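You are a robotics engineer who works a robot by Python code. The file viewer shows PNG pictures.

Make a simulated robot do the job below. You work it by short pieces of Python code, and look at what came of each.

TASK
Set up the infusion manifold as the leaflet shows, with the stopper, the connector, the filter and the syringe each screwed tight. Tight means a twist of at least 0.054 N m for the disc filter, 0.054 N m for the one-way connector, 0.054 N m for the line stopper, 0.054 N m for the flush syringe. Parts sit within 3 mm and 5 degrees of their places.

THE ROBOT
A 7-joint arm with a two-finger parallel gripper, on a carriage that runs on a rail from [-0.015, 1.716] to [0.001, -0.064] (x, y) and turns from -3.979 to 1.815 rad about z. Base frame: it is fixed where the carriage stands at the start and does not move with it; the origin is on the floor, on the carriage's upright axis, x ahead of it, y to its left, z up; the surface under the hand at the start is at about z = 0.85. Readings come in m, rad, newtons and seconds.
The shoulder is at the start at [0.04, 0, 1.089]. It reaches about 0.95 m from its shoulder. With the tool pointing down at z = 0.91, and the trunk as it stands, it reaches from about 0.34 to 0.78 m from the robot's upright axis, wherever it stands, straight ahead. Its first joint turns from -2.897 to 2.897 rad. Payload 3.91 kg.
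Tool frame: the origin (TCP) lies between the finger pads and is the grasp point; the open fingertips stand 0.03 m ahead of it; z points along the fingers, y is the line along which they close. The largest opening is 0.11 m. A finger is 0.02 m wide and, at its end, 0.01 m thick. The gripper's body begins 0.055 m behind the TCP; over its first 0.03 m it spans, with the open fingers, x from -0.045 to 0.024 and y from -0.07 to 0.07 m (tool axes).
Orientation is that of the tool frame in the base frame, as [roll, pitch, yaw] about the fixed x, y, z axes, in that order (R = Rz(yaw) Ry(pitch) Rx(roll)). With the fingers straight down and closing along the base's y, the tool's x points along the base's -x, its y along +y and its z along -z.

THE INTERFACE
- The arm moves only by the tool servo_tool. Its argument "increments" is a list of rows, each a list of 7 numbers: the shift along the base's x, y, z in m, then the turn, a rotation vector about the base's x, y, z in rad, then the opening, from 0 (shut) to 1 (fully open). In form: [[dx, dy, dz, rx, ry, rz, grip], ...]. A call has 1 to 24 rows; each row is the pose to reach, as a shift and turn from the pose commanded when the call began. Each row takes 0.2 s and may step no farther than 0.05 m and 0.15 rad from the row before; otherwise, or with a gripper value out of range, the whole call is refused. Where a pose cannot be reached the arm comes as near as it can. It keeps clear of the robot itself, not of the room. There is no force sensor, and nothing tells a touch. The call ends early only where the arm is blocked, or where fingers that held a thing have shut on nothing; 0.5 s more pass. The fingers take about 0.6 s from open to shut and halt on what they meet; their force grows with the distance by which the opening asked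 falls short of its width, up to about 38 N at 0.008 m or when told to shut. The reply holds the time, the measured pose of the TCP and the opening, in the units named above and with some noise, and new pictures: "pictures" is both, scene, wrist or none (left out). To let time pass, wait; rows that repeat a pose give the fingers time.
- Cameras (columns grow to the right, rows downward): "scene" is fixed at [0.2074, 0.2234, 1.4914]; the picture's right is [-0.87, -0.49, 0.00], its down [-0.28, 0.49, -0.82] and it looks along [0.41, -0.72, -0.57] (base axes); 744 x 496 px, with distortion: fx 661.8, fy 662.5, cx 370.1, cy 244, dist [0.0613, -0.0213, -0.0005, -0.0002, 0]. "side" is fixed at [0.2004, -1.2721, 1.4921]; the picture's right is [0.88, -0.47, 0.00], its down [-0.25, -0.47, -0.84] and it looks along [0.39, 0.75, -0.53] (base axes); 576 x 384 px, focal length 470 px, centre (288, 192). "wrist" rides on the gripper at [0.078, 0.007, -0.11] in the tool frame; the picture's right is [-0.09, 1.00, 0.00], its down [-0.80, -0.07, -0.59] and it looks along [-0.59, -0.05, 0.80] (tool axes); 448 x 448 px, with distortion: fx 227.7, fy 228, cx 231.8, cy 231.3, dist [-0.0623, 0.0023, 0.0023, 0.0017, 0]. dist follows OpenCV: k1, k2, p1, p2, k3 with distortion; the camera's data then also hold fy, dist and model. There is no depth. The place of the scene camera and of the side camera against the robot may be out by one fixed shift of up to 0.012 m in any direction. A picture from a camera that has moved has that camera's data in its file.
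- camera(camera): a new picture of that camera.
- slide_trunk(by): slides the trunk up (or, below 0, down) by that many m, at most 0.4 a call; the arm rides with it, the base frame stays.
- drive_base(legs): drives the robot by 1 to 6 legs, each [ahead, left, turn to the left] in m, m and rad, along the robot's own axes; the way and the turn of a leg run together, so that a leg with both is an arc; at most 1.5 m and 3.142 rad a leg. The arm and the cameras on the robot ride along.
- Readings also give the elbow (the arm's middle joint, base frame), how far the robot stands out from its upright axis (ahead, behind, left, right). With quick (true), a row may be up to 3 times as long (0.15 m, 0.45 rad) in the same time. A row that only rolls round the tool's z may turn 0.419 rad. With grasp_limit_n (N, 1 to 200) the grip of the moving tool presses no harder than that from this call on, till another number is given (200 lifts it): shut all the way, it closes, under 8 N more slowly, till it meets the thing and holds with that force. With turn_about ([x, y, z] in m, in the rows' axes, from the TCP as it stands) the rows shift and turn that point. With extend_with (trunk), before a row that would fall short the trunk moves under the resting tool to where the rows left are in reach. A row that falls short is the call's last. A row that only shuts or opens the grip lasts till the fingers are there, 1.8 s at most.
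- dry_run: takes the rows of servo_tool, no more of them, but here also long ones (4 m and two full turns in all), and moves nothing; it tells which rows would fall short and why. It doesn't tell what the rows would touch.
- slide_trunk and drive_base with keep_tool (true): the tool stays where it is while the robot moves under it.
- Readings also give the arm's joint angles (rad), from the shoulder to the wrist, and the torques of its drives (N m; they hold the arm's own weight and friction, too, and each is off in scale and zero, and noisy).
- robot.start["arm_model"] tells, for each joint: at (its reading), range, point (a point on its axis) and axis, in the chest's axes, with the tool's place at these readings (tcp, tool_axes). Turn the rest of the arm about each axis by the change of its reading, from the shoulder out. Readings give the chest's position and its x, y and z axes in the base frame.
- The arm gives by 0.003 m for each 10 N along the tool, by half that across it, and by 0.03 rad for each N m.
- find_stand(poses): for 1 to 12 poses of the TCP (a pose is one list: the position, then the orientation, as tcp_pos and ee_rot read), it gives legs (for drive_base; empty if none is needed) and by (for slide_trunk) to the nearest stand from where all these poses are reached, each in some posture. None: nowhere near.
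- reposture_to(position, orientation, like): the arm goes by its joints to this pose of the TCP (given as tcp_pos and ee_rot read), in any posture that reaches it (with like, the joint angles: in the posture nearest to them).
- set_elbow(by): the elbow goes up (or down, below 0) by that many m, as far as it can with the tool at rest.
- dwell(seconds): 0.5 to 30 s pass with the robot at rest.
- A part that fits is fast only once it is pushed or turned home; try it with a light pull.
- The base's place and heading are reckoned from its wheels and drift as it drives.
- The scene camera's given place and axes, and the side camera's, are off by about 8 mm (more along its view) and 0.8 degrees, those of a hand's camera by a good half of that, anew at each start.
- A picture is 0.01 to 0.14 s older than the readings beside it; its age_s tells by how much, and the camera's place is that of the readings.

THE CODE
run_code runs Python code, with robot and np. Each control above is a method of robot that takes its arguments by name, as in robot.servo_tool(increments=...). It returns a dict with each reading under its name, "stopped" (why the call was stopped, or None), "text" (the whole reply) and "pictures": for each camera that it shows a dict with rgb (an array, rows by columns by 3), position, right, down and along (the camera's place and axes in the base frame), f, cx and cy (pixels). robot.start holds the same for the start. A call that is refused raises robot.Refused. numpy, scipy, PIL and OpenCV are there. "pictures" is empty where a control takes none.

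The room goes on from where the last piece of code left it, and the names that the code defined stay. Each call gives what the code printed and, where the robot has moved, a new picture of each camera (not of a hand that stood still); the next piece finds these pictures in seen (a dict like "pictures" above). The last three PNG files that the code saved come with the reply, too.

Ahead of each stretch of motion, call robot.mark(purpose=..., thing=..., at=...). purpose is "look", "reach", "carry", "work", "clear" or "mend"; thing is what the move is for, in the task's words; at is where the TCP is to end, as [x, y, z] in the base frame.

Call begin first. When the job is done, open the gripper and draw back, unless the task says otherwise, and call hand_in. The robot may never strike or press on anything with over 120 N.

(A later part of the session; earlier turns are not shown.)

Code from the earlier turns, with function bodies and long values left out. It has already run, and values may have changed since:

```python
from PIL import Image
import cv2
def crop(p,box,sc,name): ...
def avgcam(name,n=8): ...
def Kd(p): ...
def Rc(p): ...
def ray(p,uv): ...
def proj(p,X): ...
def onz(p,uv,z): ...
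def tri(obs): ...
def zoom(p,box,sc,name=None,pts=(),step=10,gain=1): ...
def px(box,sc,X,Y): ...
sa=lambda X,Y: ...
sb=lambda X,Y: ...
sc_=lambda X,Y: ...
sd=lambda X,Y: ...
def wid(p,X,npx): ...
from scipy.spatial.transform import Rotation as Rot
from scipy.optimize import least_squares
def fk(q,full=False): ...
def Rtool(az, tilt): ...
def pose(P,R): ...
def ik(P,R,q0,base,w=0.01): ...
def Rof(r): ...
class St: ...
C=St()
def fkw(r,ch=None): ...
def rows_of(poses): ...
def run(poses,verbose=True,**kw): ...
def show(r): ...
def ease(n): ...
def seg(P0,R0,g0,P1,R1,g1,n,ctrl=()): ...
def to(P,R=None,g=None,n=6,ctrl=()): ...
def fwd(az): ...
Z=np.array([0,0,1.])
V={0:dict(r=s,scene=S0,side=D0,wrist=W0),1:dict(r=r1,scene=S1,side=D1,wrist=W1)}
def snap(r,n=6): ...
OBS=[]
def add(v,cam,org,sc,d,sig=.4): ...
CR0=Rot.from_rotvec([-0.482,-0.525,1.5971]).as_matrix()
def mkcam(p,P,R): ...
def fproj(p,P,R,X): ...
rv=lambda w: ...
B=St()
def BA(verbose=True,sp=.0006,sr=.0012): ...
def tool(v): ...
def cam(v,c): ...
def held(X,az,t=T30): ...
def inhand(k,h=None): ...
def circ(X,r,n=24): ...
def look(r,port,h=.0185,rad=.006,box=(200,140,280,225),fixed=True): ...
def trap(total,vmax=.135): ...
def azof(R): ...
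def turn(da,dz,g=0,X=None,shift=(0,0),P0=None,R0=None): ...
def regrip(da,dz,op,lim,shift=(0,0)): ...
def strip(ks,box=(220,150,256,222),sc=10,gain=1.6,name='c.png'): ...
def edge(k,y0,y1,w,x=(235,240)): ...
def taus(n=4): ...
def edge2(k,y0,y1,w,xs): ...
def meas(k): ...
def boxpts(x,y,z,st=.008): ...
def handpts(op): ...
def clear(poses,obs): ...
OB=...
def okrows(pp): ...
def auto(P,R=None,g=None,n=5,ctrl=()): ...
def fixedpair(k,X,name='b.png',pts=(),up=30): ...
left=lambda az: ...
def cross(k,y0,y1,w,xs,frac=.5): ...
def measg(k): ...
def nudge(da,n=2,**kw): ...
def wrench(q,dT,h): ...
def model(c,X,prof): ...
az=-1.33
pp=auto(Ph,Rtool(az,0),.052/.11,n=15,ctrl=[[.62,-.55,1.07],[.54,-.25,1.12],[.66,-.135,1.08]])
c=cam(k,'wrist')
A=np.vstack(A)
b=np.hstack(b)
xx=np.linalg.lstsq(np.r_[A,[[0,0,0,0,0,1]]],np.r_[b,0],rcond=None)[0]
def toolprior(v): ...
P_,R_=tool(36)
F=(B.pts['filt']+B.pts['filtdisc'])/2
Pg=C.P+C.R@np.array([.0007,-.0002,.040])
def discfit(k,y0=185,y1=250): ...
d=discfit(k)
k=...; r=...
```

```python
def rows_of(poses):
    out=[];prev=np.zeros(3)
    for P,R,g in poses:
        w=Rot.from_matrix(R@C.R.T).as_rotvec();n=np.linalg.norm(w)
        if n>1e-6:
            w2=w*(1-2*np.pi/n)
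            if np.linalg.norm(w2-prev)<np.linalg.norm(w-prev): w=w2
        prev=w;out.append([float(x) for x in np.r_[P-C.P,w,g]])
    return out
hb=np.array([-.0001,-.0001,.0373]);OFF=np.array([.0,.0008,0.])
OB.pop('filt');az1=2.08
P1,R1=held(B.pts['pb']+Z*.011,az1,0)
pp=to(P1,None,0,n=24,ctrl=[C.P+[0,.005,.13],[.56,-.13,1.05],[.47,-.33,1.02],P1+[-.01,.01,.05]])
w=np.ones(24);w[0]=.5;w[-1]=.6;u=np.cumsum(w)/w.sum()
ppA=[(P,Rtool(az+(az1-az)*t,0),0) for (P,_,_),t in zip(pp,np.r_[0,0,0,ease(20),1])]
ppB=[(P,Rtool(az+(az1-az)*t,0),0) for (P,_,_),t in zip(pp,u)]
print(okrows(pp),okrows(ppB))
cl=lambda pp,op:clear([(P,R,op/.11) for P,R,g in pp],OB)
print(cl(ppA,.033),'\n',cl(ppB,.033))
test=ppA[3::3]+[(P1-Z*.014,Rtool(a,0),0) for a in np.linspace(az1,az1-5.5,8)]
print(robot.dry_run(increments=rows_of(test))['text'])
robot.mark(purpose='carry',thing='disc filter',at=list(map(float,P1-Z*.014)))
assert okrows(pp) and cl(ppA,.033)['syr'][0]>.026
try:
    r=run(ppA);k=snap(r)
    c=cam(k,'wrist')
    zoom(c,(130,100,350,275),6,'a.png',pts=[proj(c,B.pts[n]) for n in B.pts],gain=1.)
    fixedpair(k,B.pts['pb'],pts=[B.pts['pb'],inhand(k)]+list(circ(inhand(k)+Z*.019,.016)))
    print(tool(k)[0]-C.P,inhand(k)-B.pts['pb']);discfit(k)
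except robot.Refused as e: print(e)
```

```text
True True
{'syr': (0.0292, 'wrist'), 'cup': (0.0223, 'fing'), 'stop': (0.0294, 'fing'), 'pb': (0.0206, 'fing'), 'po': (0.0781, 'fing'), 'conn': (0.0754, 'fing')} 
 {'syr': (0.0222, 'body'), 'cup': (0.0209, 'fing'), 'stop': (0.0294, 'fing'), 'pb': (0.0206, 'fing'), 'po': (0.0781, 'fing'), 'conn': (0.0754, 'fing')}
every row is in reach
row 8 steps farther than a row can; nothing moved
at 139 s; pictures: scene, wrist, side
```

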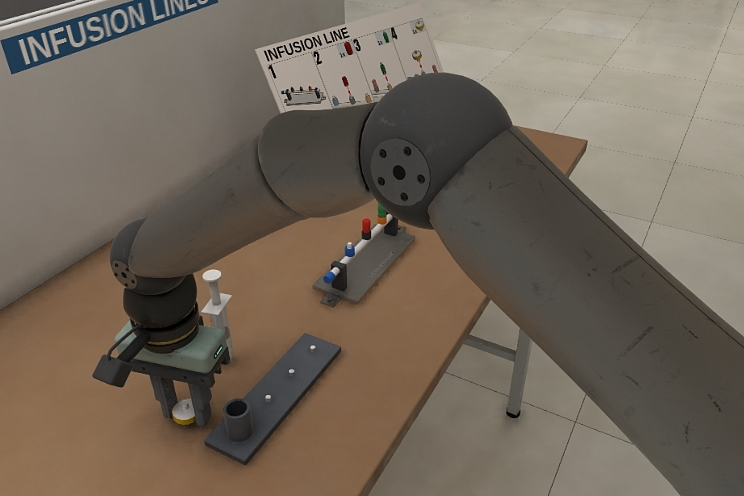

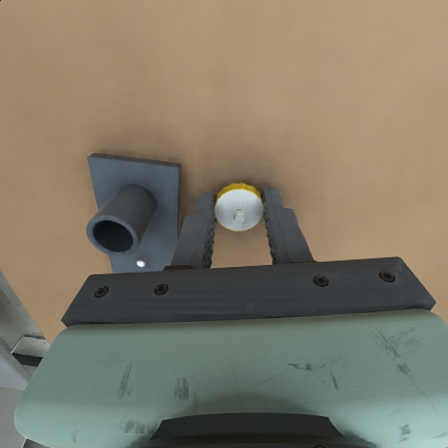

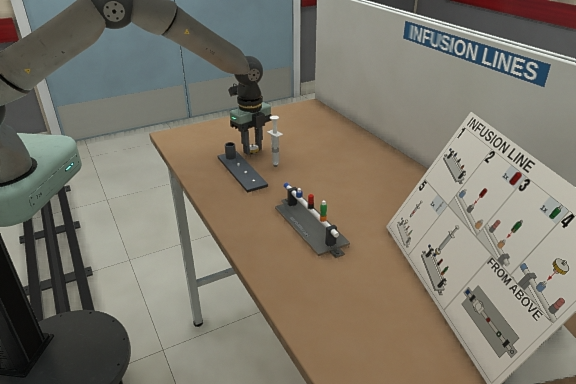

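```python
from math import comb
def bez(Bp,u): m=len(Bp)-1;return sum(comb(m,k)*u**k*(1-u)**(m-k)*np.array(Bp[k]) for k in range(m+1))
w=np.ones(24);w[:3]=[.3,.65,.9];w[-6:]=[.9,.75,.6,.42,.25,.1];tt=np.cumsum(w)/w.sum()
w=np.ones(24);w[0]=.3;w[-1]=.8;u=np.cumsum(w)/w.sum()
Bp=[C.P,C.P+[0,.02,.13],[.56,-.11,1.05],[.48,-.33,1.02],P1+[-.01,.01,.05],P1]
ppB=[(bez(Bp,t),Rtool(az+(az1-az)*a,0),0) for t,a in zip(tt,u)]
print(okrows(ppB),cl(ppB,.033))
assert okrows(ppB) and cl(ppB,.033)['syr'][0]>.026
r=run(ppB);k=snap(r)
c=cam(k,'wrist')
zoom(c,(130,100,350,275),6,'a.png',pts=[proj(c,B.pts[n]) for n in B.pts],gain=1.)
fixedpair(k,B.pts['pb'],pts=[B.pts['pb'],inhand(k)]+list(circ(inhand(k)+Z*.019,.016)))
print(tool(k)[0]-C.P,inhand(k)-B.pts['pb']);discfit(k)
```

```text
True {'syr': (0.0321, 'wrist'), 'cup': (0.0224, 'fing'), 'stop': (0.0294, 'fing'), 'pb': (0.0206, 'fing'), 'po': (0.0781, 'fing'), 'conn': (0.0754, 'fing')}
t 144.4 cmd [ 0.6342 -0.4868  0.9682] err mm [-0.6  0.6 -0. ] mrad [ 2.6 -2.6  1.6] fk [ 0.1  0.2 -0.1] open 0.0324 chest 1.0889
   q [0.195, 1.211, 0.761, 0.67, -0.71, 1.422, -2.443] tau [1.39, -34.29, 0.99, -5.49, 0.04, -0.12, 0.19]
view 39
[-0.0005  0.0006  0.    ] [-0.0004 -0.0002  0.011 ]
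disc in tool [-0.9395 -0.5213 16.1063]
at 144 s; pictures: scene, wrist, side, a.png, b.png
```

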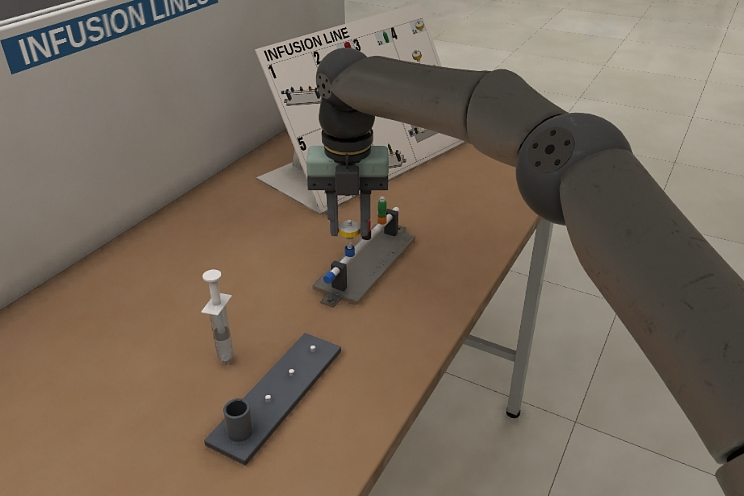

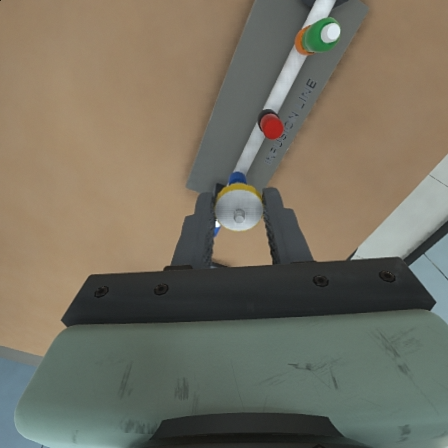

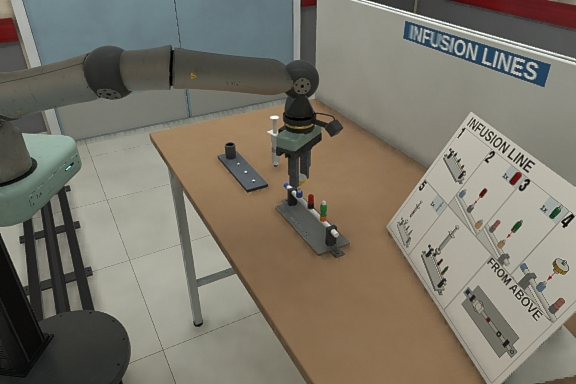

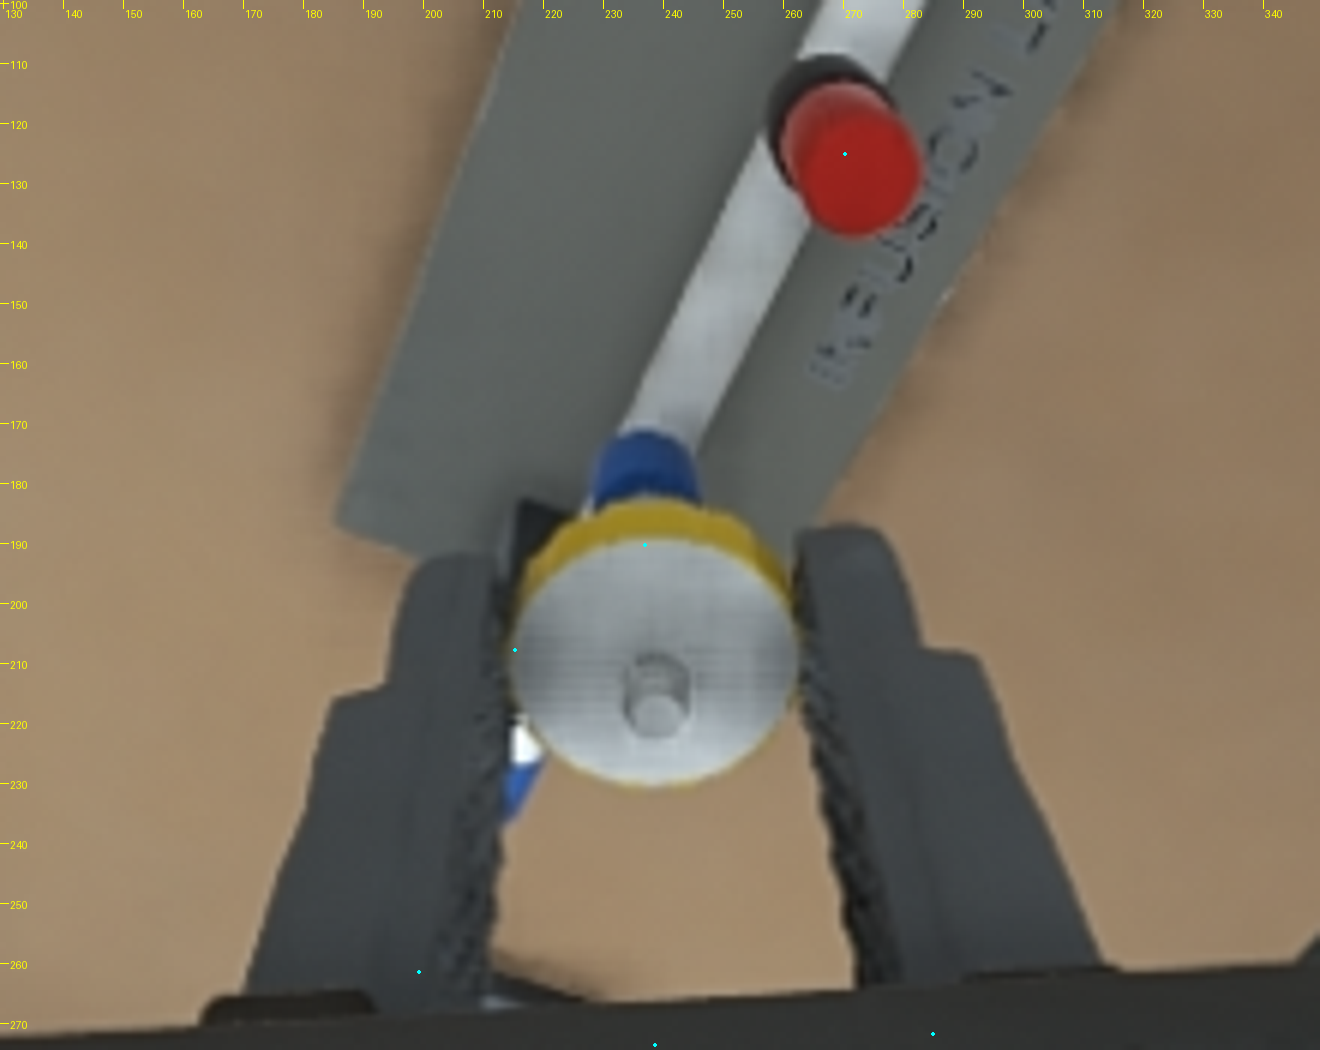

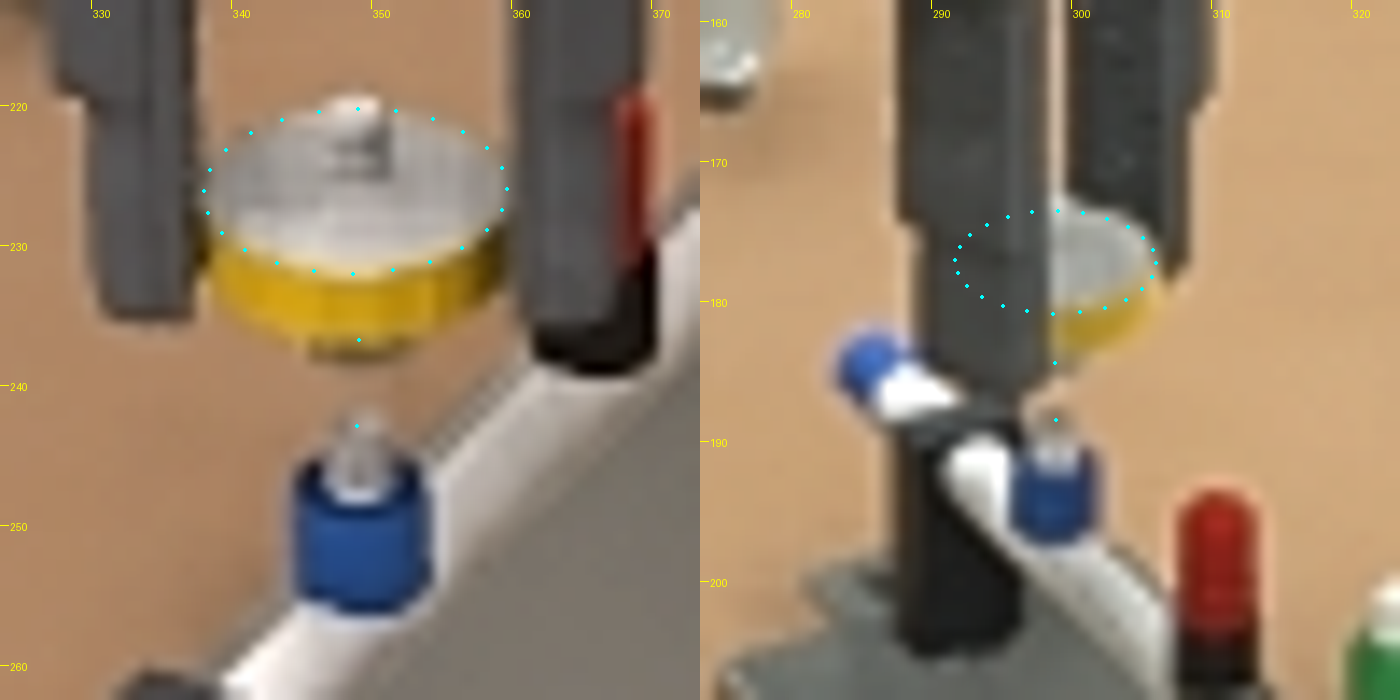

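```python
r=run(to(C.P+[0,.0001,-.0139],None,0,n=5));k=snap(r)
c=cam(k,'wrist');Xb=B.pts['pb']
a=zoom(cam(39,'wrist'),(200,155,280,240),9,None,pts=model(cam(39,'wrist'),Xb,[(Xb[2]-.007,.007),(Xb[2]-.022,.007)]),gain=1.2)
b=zoom(c,(200,155,280,240),9,None,pts=model(c,Xb,[(Xb[2]-.007,.007),(Xb[2]-.022,.007)]),gain=1.2)
im=Image.new('RGB',(a.width*2,a.height));im.paste(a,(0,0));im.paste(b,(a.width,0));im.save('a.png')
fixedpair(k,B.pts['pb'],pts=list(circ(inhand(k)+Z*.019,.016)))
print(tool(k)[0]-C.P,inhand(k)-B.pts['pb'],r['elbow'])
```

```text
t 145.6 cmd [ 0.6342 -0.4867  0.9543] err mm [-1.1  0.6  1.5] mrad [ 0.9 -3.6  0.6] fk [-0.3 -1.   1.4] open 0.0328 chest 1.0889
   q [0.199, 1.223, 0.756, 0.682, -0.712, 1.4, -2.436] tau [1.67, -31.68, -0.02, -5.21, -0.15, 0.12, 0.1]
view 40
[-0.0005  0.0007  0.0008] [-0.0005  0.     -0.0021] [0.3055, -0.3385, 1.1951]
at 146 s; pictures: scene, wrist, side, a.png, b.png
```

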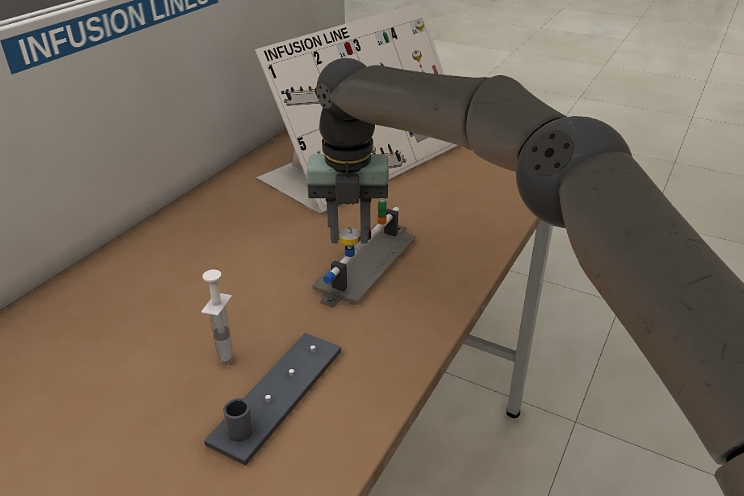

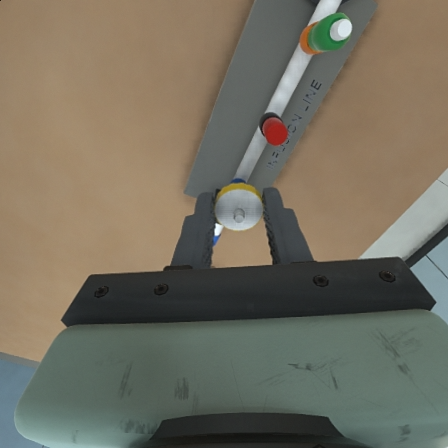

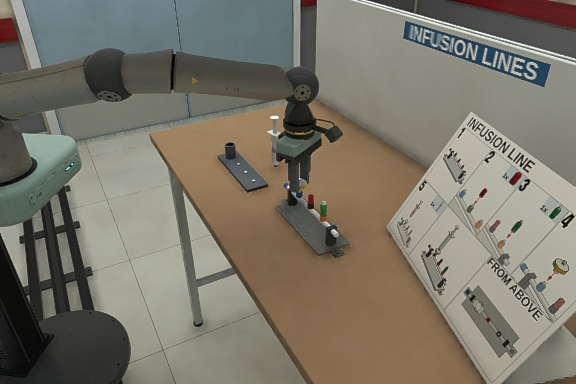

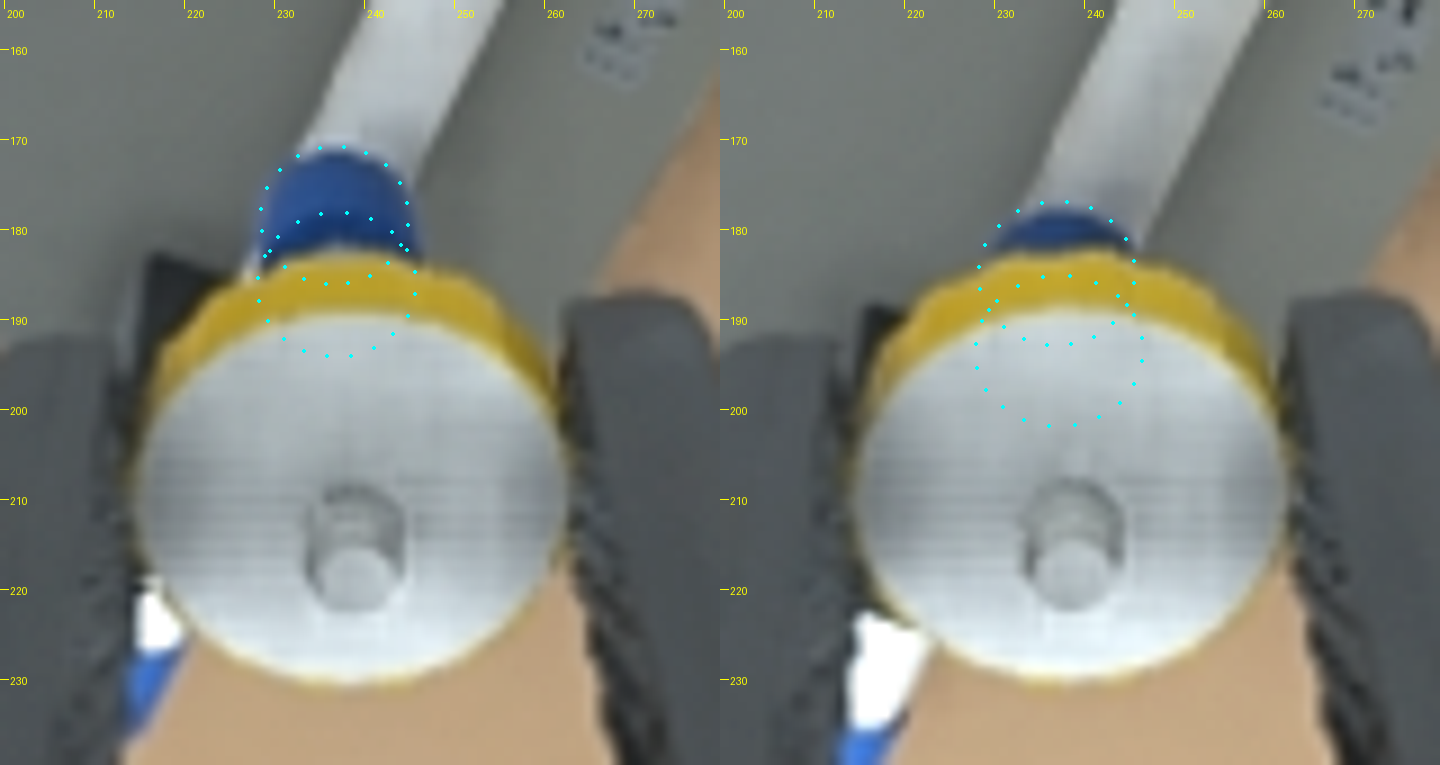

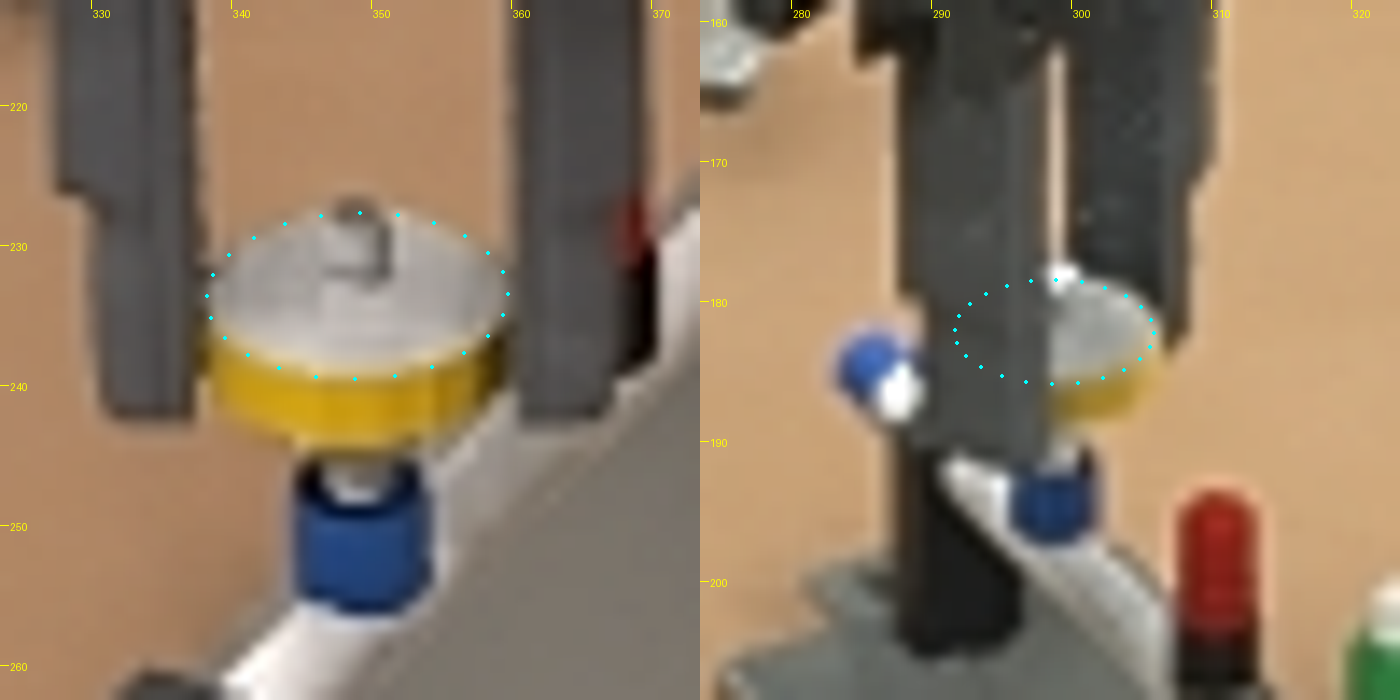

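```python
def roll(da,dz,g=0,v=.33):
    return [(C.P+Z*dz*u,rv([0,0,da*u])@C.R,g) for u in trap(da,v)]
robot.mark(purpose='work',thing='disc filter',at=list(map(float,C.P-Z*.004)))
pp=roll(-5.25,-.002)
print(len(pp),robot.dry_run(increments=rows_of(pp))['text'],cl(pp,.046))
r=run(pp);k=snap(r)
strip([40,k],box=(200,160,280,240),sc=9,gain=1.2,name='a.png')
fixedpair(k,B.pts['pb'],pts=list(circ(B.pts['pb']+Z*(.019-.0017),.016)))
print(tool(k)[0]-C.P,inhand(k)-B.pts['pb'],r['elbow'])
```

```text
18 every row is in reach {'syr': (0.111, 'cam'), 'cup': (0.2417, 'cam'), 'stop': (0.0105, 'fing'), 'pb': (0.0153, 'fing'), 'po': (0.0607, 'fing'), 'conn': (0.0543, 'fing')}
t 149.6 cmd [ 0.6342 -0.4867  0.9523] err mm [-0.6  2.   0.7] mrad [ 0.5 -4.  -2.6] fk [0.5 0.1 0.2] open 0.0325 chest 1.0892
   q [-0.016, 1.141, 0.038, 0.689, -0.031, 1.307, 2.602] tau [2.57, -32.54, -3.11, -6.02, -0.32, 0.22, 0.14]
view 41
[-0.0003  0.0013  0.0004] [-0.0004  0.0006 -0.0045] [0.3328, -0.2907, 1.2122]
at 150 s; pictures: scene, wrist, side, a.png, b.png
```

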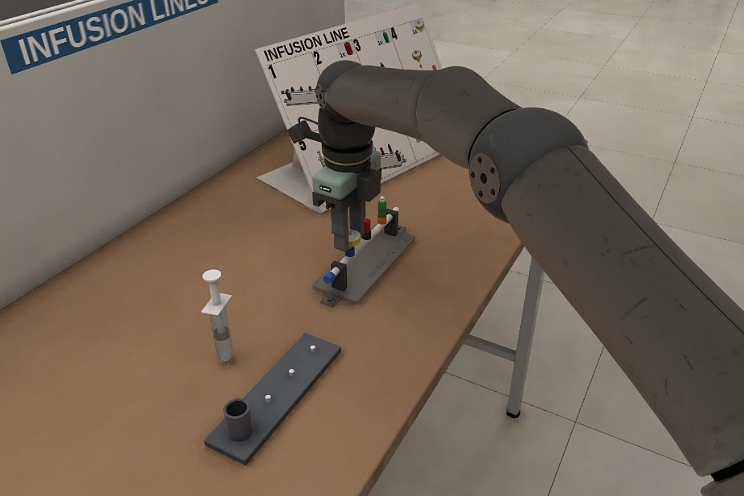

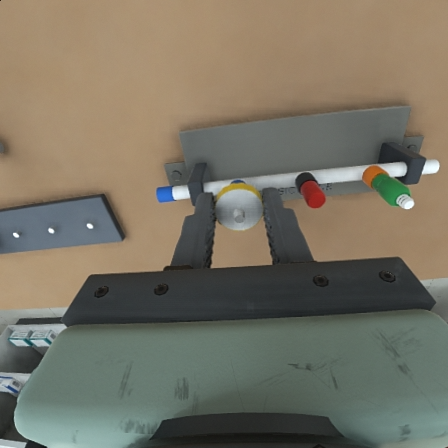

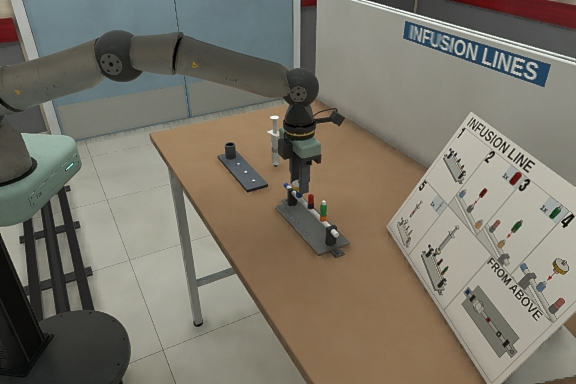

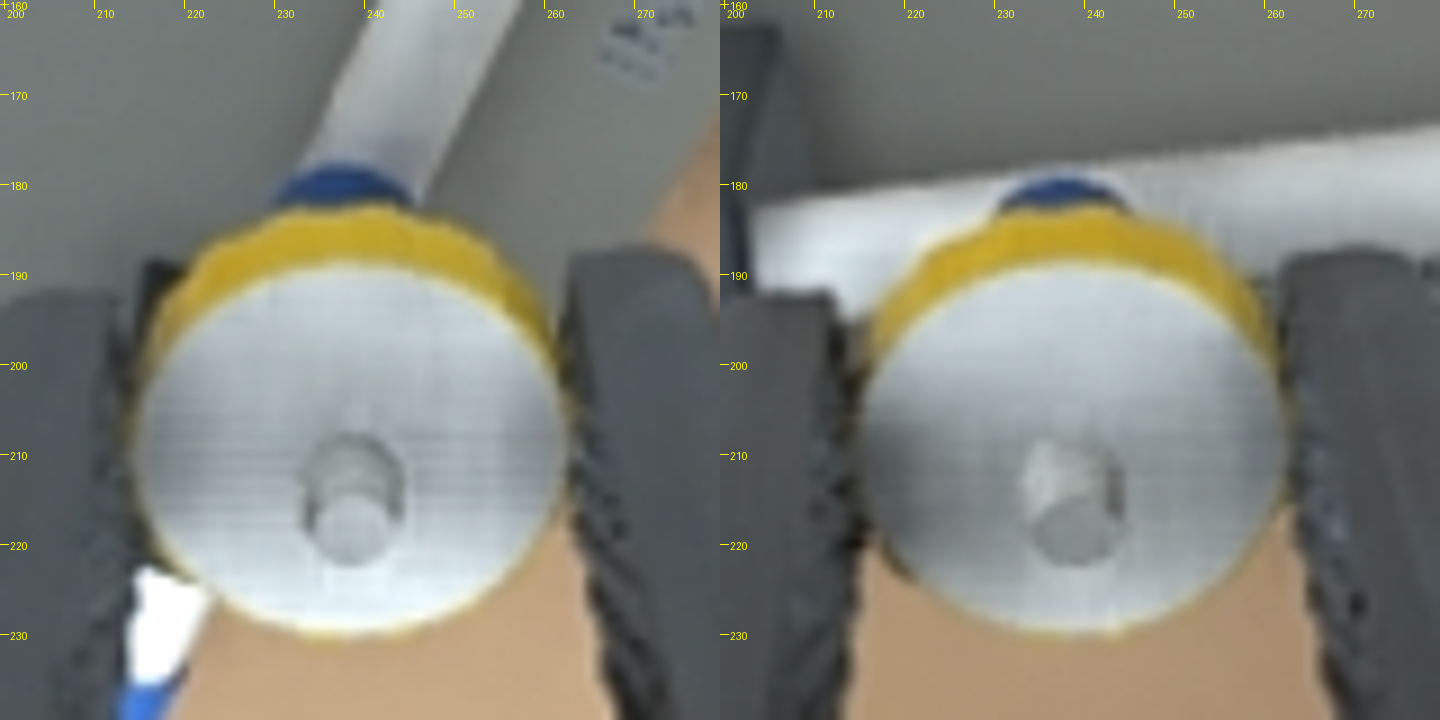

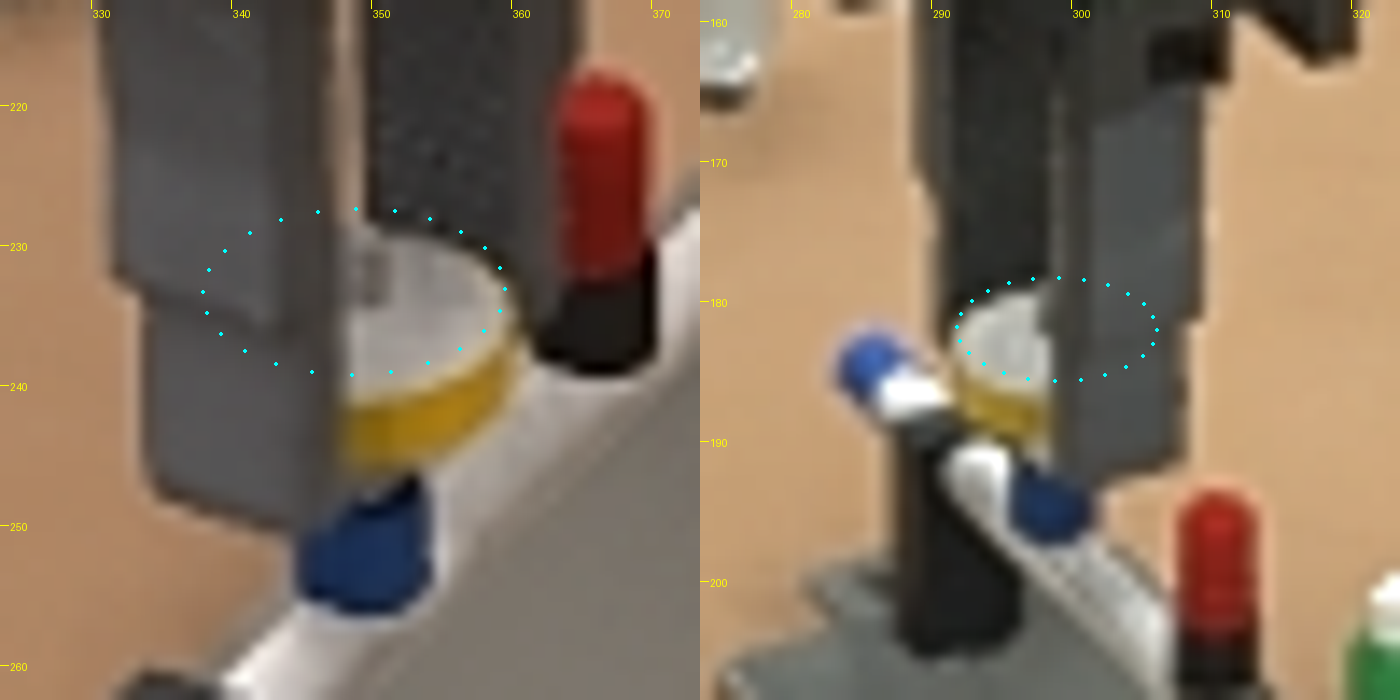

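```python
g=.043/.11
pp=[(C.P,C.R,g)]+[(P+np.array([.0001,.0006,0])*min(1,i/4),R,g) for i,(P,R,_) in enumerate(roll(5.38,.0004,g,.4))]
run(pp)
r=run([(C.P,C.R,0)],grasp_limit_n=7.5);k0=snap(r)
r=run(roll(-4.6,-.0021));k=snap(r)
strip([k0,k],box=(200,160,280,240),sc=9,gain=1.2,name='a.png')
fixedpair(k,B.pts['pb'],pts=list(circ(B.pts['pb']+Z*(.019-.007),.016)))
print(tool(k)[0]-C.P,inhand(k)-B.pts['pb'],r['elbow'])
```

```text
t 153.6 cmd [ 0.6343 -0.4861  0.9527] err mm [ 0.8 -0.2 -0.4] mrad [-2.2  2.9  6.6] fk [ 0.5  0.5 -1.5] open 0.0429 chest 1.089
   q [0.199, 1.236, 0.78, 0.679, -0.742, 1.407, -2.562] tau [0.86, -34.0, 0.84, -5.77, 0.01, 0.0, 0.16]
t 154.8 cmd [ 0.6343 -0.4861  0.9527] err mm [ 0.5  1.  -0.1] mrad [-2.1  2.9  3.6] fk [ 0.1 -0.1 -0.9] open 0.0326 chest 1.089
   q [0.201, 1.234, 0.78, 0.682, -0.742, 1.405, -2.56] tau [1.24, -34.33, 1.01, -5.39, 0.03, -0.11, 0.14]
view 42
t 158.6 cmd [ 0.6343 -0.4861  0.9506] err mm [ 0.5 -0.4 -0.6] mrad [0.4 0.4 4.4] fk [-0.5 -0.8 -0.3] open 0.0326 chest 1.0895
   q [0.026, 1.15, 0.169, 0.686, -0.161, 1.314, 1.859] tau [1.42, -35.31, -1.24, -7.16, 0.18, -0.15, 0.15]
view 43
[-0.0004 -0.     -0.0003] [-0.0005 -0.0002 -0.0069] [0.3295, -0.3012, 1.2097]
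at 159 s; pictures: scene, wrist, side, a.png, b.png
```

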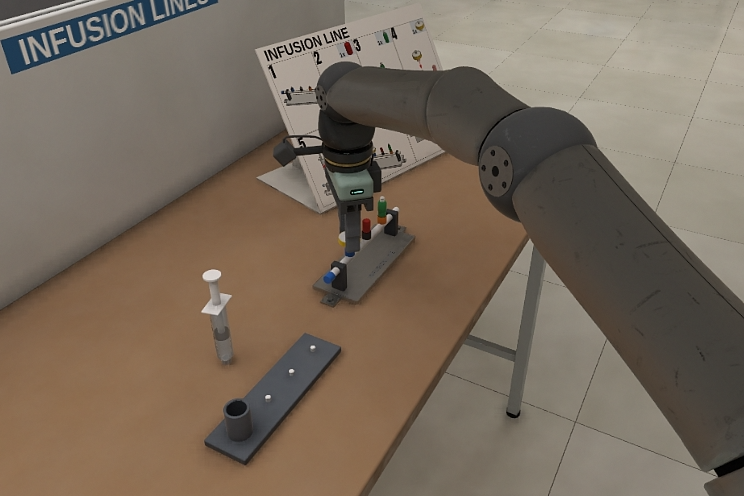

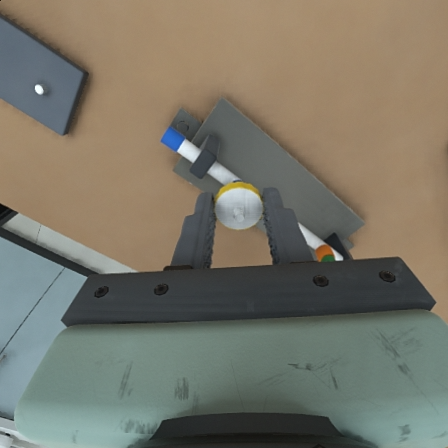

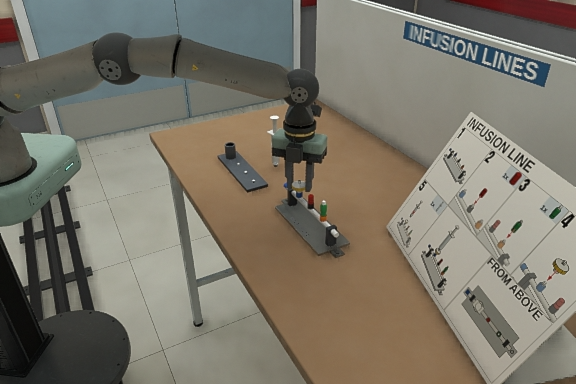

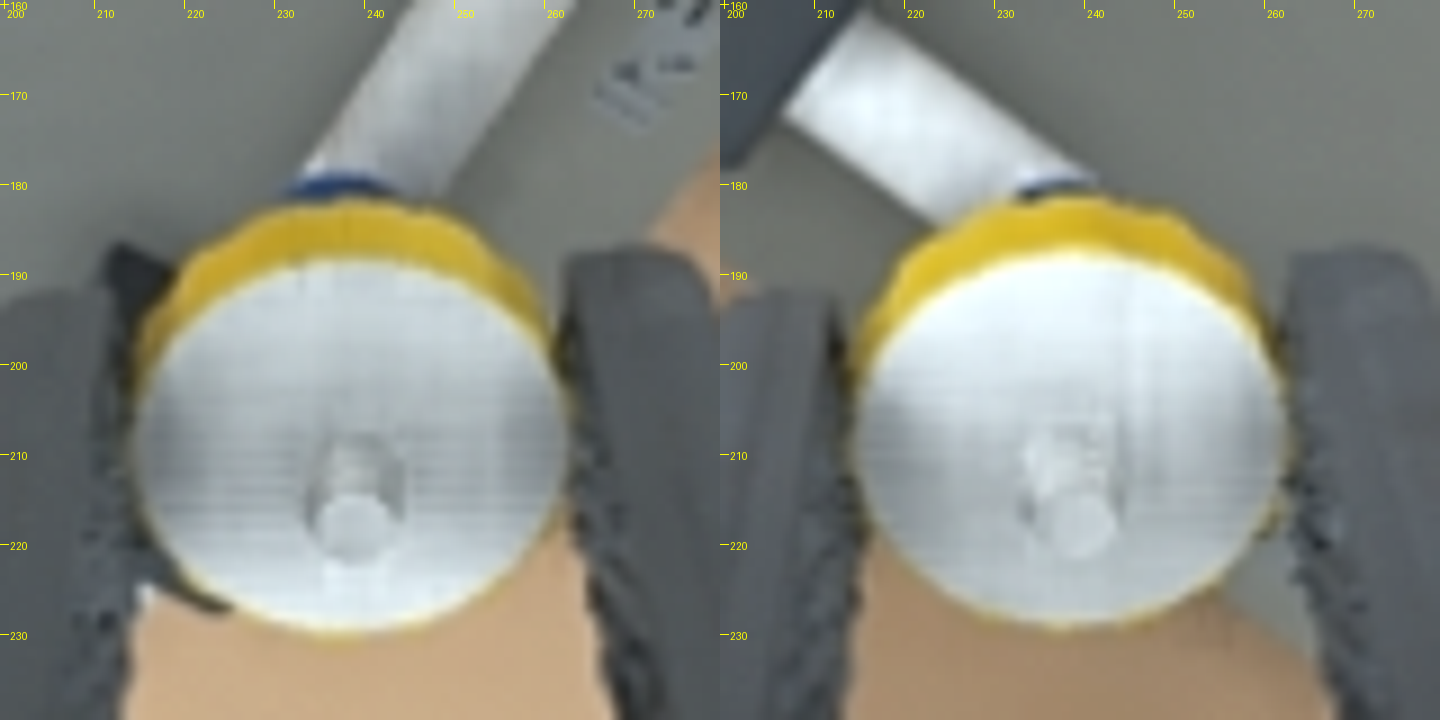

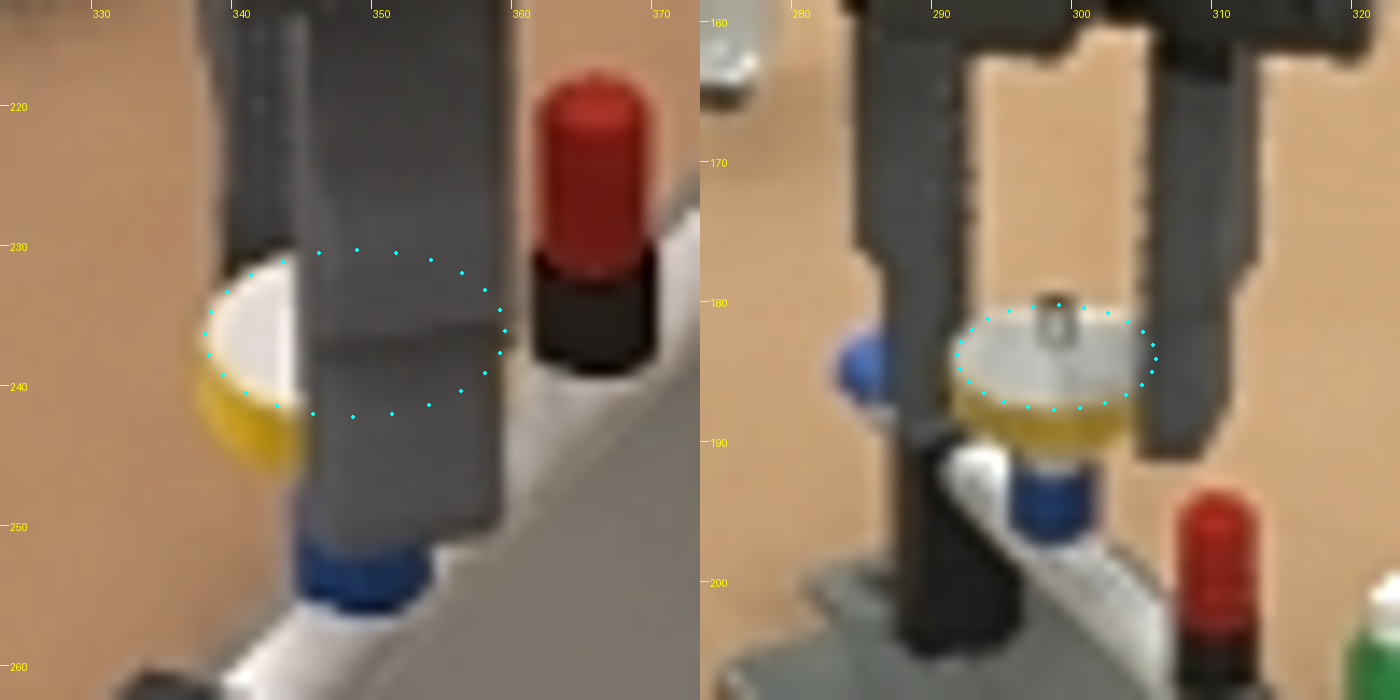

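```python
r=run(roll(-.55,-.0002,0,.15));k=snap(r,10)
def unwrap(k):
    c=mkcam(V[k]['wrist'],B.CT,B.CR);th=np.radians(np.linspace(-75,75,1200));rr=np.linspace(.019,.011,160)
    X=np.stack([rr[:,None]*np.cos(th)+.0005,rr[:,None]*np.sin(th),np.full((160,1200),.027)],-1)
    uv=fproj(c,B.CT,B.CR,X).astype(np.float32)
    return cv2.remap(c['rgb'],uv[...,0],uv[...,1],cv2.INTER_CUBIC)
Image.fromarray(np.vstack([unwrap(j) for j in [38,40,41,42,43,k]])).save('b.png')
strip([43,k],box=(200,160,280,240),sc=9,gain=1.2,name='a.png')
T_=taus(1)
```

```text
t 160.2 cmd [ 0.6343 -0.4861  0.9504] err mm [ 0.6 -0.3 -0.5] mrad [ 1.6 -4.8  4.4] fk [-0.4 -1.1 -0. ] open 0.0323 chest 1.0895
   q [-0.003, 1.145, 0.075, 0.689, -0.068, 1.307, 2.375] tau [0.89, -34.33, -2.3, -7.21, 0.13, -0.05, 0.26]
view 44
[[  1.18 -34.7   -2.09  -6.95   0.06  -0.1    0.22]] 
mean [  1.18 -34.7   -2.09  -6.95   0.06  -0.1    0.22]
at 161 s; pictures: scene, wrist, side, b.png, a.png
```

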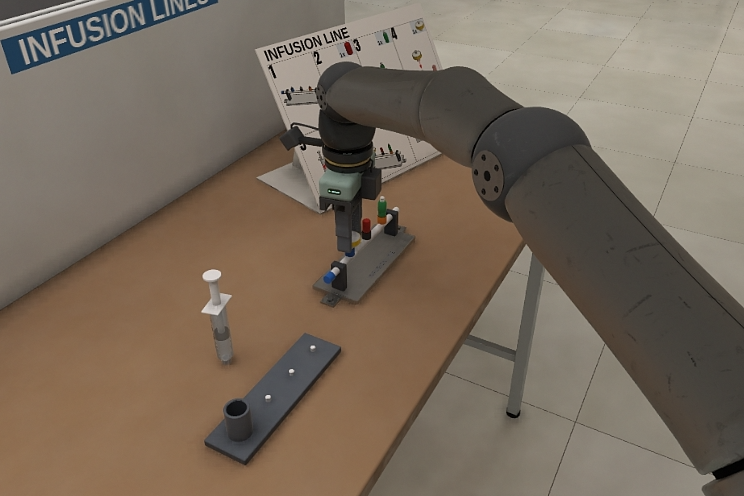

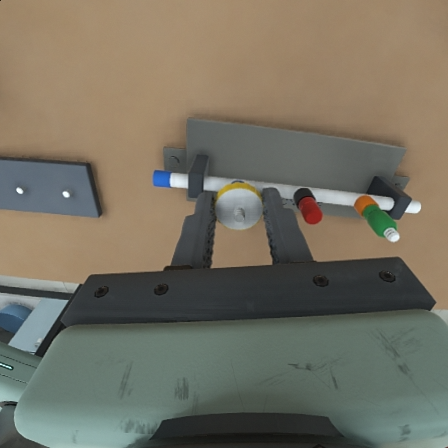

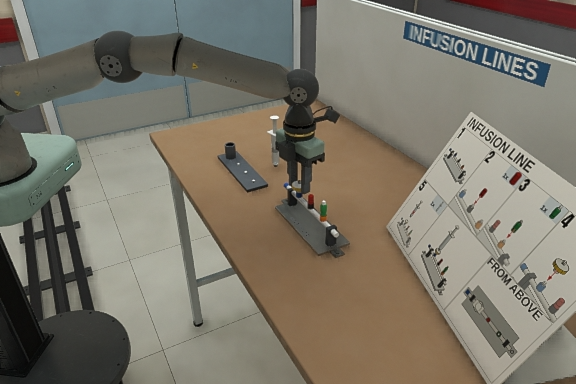

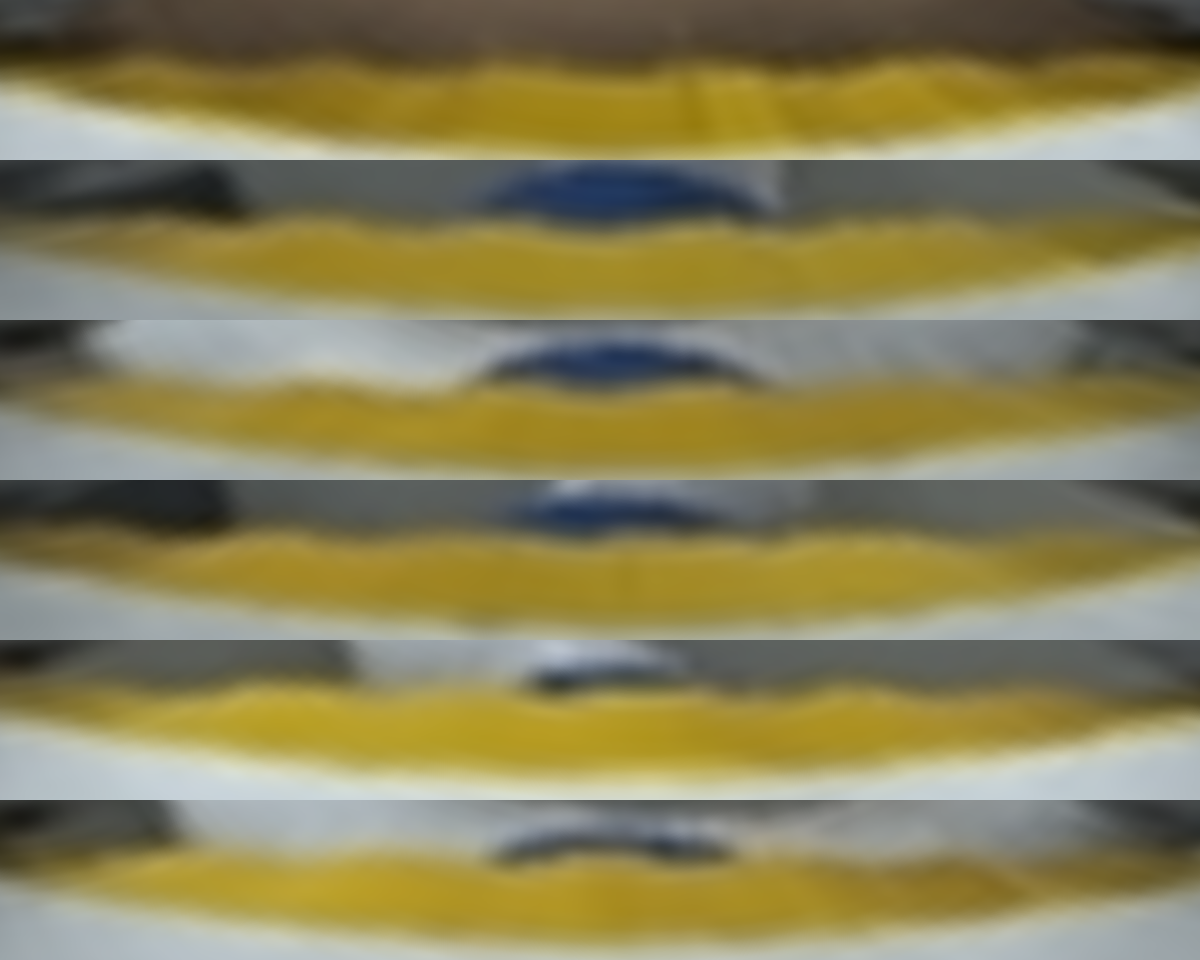

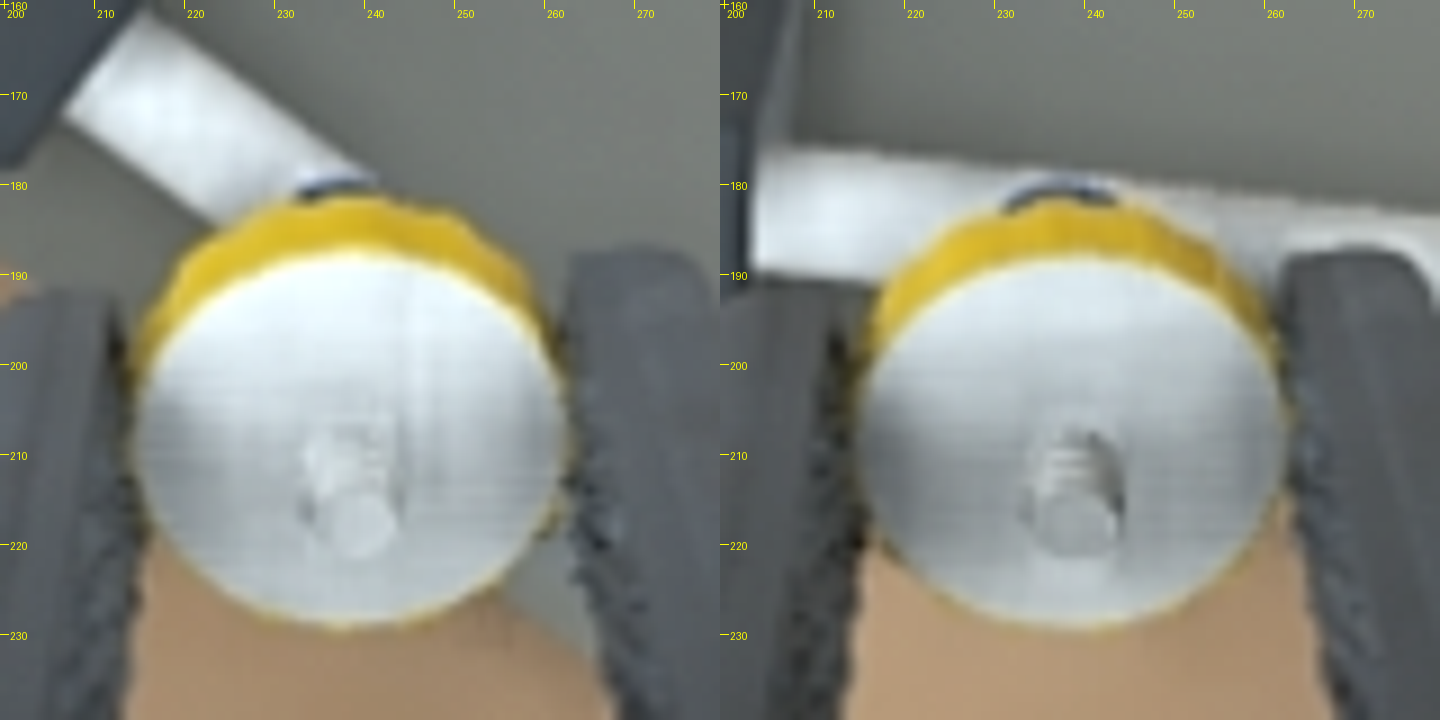

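```python
def clear(poses,obs):
    out={}
    for P,R,g in poses:
        for hn,h in handpts(max(g*.11,.012)).items():
            X=P+h@R.T
            for n,o in obs.items():
                c,rad=o[:2];z0=o[2] if len(o)>2 else 0
                d=np.hypot(np.clip(np.hypot(X[:,0]-c[0],X[:,1]-c[1])-rad,0,None),np.clip(np.maximum(X[:,2]-c[2],z0-X[:,2]),0,None)).min()
                if n not in out or d<out[n][0]: out[n]=(round(float(d),4),hn)
    return out
SY=B.pts['syr'];T45=np.radians(45)
def syrobs(X): return {'barrel':(X+Z*.145,.0115),'flange':(X+Z*.103,.023,X[2]+.097)}
Sb=np.array([SY[0],SY[1],.85])
OB.pop('syr');OB['filt']=(B.pts['pb']+Z*.012,.017);OB['fn']=(B.pts['pb']+Z*.022,.004);OB['pins']=(B.pts['pin2'],.06)
az=0.0;Rg=Rtool(az,T45)
Pg=Sb+Z*.038-Rg[:,2]*.017
Ph=Pg-fwd(az)*.05+Z*.025
az0=azof(C.R);az0=(az0+np.pi)%(2*np.pi)-np.pi;print(az0)
n=23
w=np.ones(n);w[:3]=[.35,.7,.9];w[-6:]=[.9,.75,.6,.42,.25,.1];tt=np.cumsum(w)/w.sum()
w=np.ones(n);w[0]=.4;w[-2:]=[.8,.4];u=np.cumsum(w)/w.sum()
tl=np.r_[0,0,0,ease(n-3)]
Bp=[C.P,C.P+Z*.11,[.57,-.43,1.03],[.54,-.27,.98],Ph]
pp=[(C.P,C.R,.044/.11)]+[(bez(Bp,t),Rtool(az0+(az-az0)*a,T45*b),.044/.11) for t,a,b in zip(tt,u,tl)]
print(okrows(pp),clear(pp,{**OB,**syrobs(Sb)}))
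print(clear([(Pg+(Ph-Pg)*t,Rg,.04/.11) for t in np.linspace(0,1,6)],{**OB,**syrobs(Sb)}))
hb_f=hb.copy();hb=Rg.T@(Sb-Pg);print(hb)
FN=B.pts['pb']+Z*.022
st=[(*held(FN-Z*.007,a,T45),.034/.11) for a in np.linspace(.8,-1.98,10)]
print(clear(st,{**OB,**syrobs(FN-Z*.007)}))
print(robot.dry_run(increments=rows_of(pp[3::4]+[(Pg,Rg,.4),(Pg+Z*.12,Rg,.4),(*held(FN+Z*.01,.8,T45),.4)]+st))['text'])
```

```text
-2.9399999999999995
False {'cup': (0.044, 'fing'), 'stop': (0.0123, 'fing'), 'pb': (0.0148, 'fing'), 'po': (0.0614, 'fing'), 'conn': (0.056, 'fing'), 'filt': (0.0048, 'fing'), 'fn': (0.0168, 'fing'), 'pins': (0.0314, 'fing'), 'barrel': (0.0283, 'fing'), 'flange': (0.032, 'fing')}
{'cup': (0.026, 'body'), 'stop': (0.207, 'body'), 'pb': (0.1546, 'body'), 'po': (0.2578, 'body'), 'conn': (0.2577, 'body'), 'filt': (0.1442, 'body'), 'fn': (0.1571, 'body'), 'pins': (0.0226, 'fing'), 'barrel': (0.008, 'body'), 'flange': (0.01, 'body')}
[0.0269 0.     0.0439]
{'cup': (0.1521, 'cam'), 'stop': (0.0306, 'fing'), 'pb': (0.0382, 'fing'), 'po': (0.0778, 'fing'), 'conn': (0.0586, 'body'), 'filt': (0.0247, 'fing'), 'fn': (0.0192, 'fing'), 'pins': (0.1054, 'cam'), 'barrel': (0.0047, 'fing'), 'flange': (0.0094, 'body')}
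would fall short: row 17, 18, 19 (row 17: joint 7 at its end (1 is at the shoulder); short by 0.002 m and 0.244 rad; another posture of the arm reaches the last pose; with extend_with the robot looks for a place from which the rows are in reach)
at 161 s; pictures: scene, wrist, side
```

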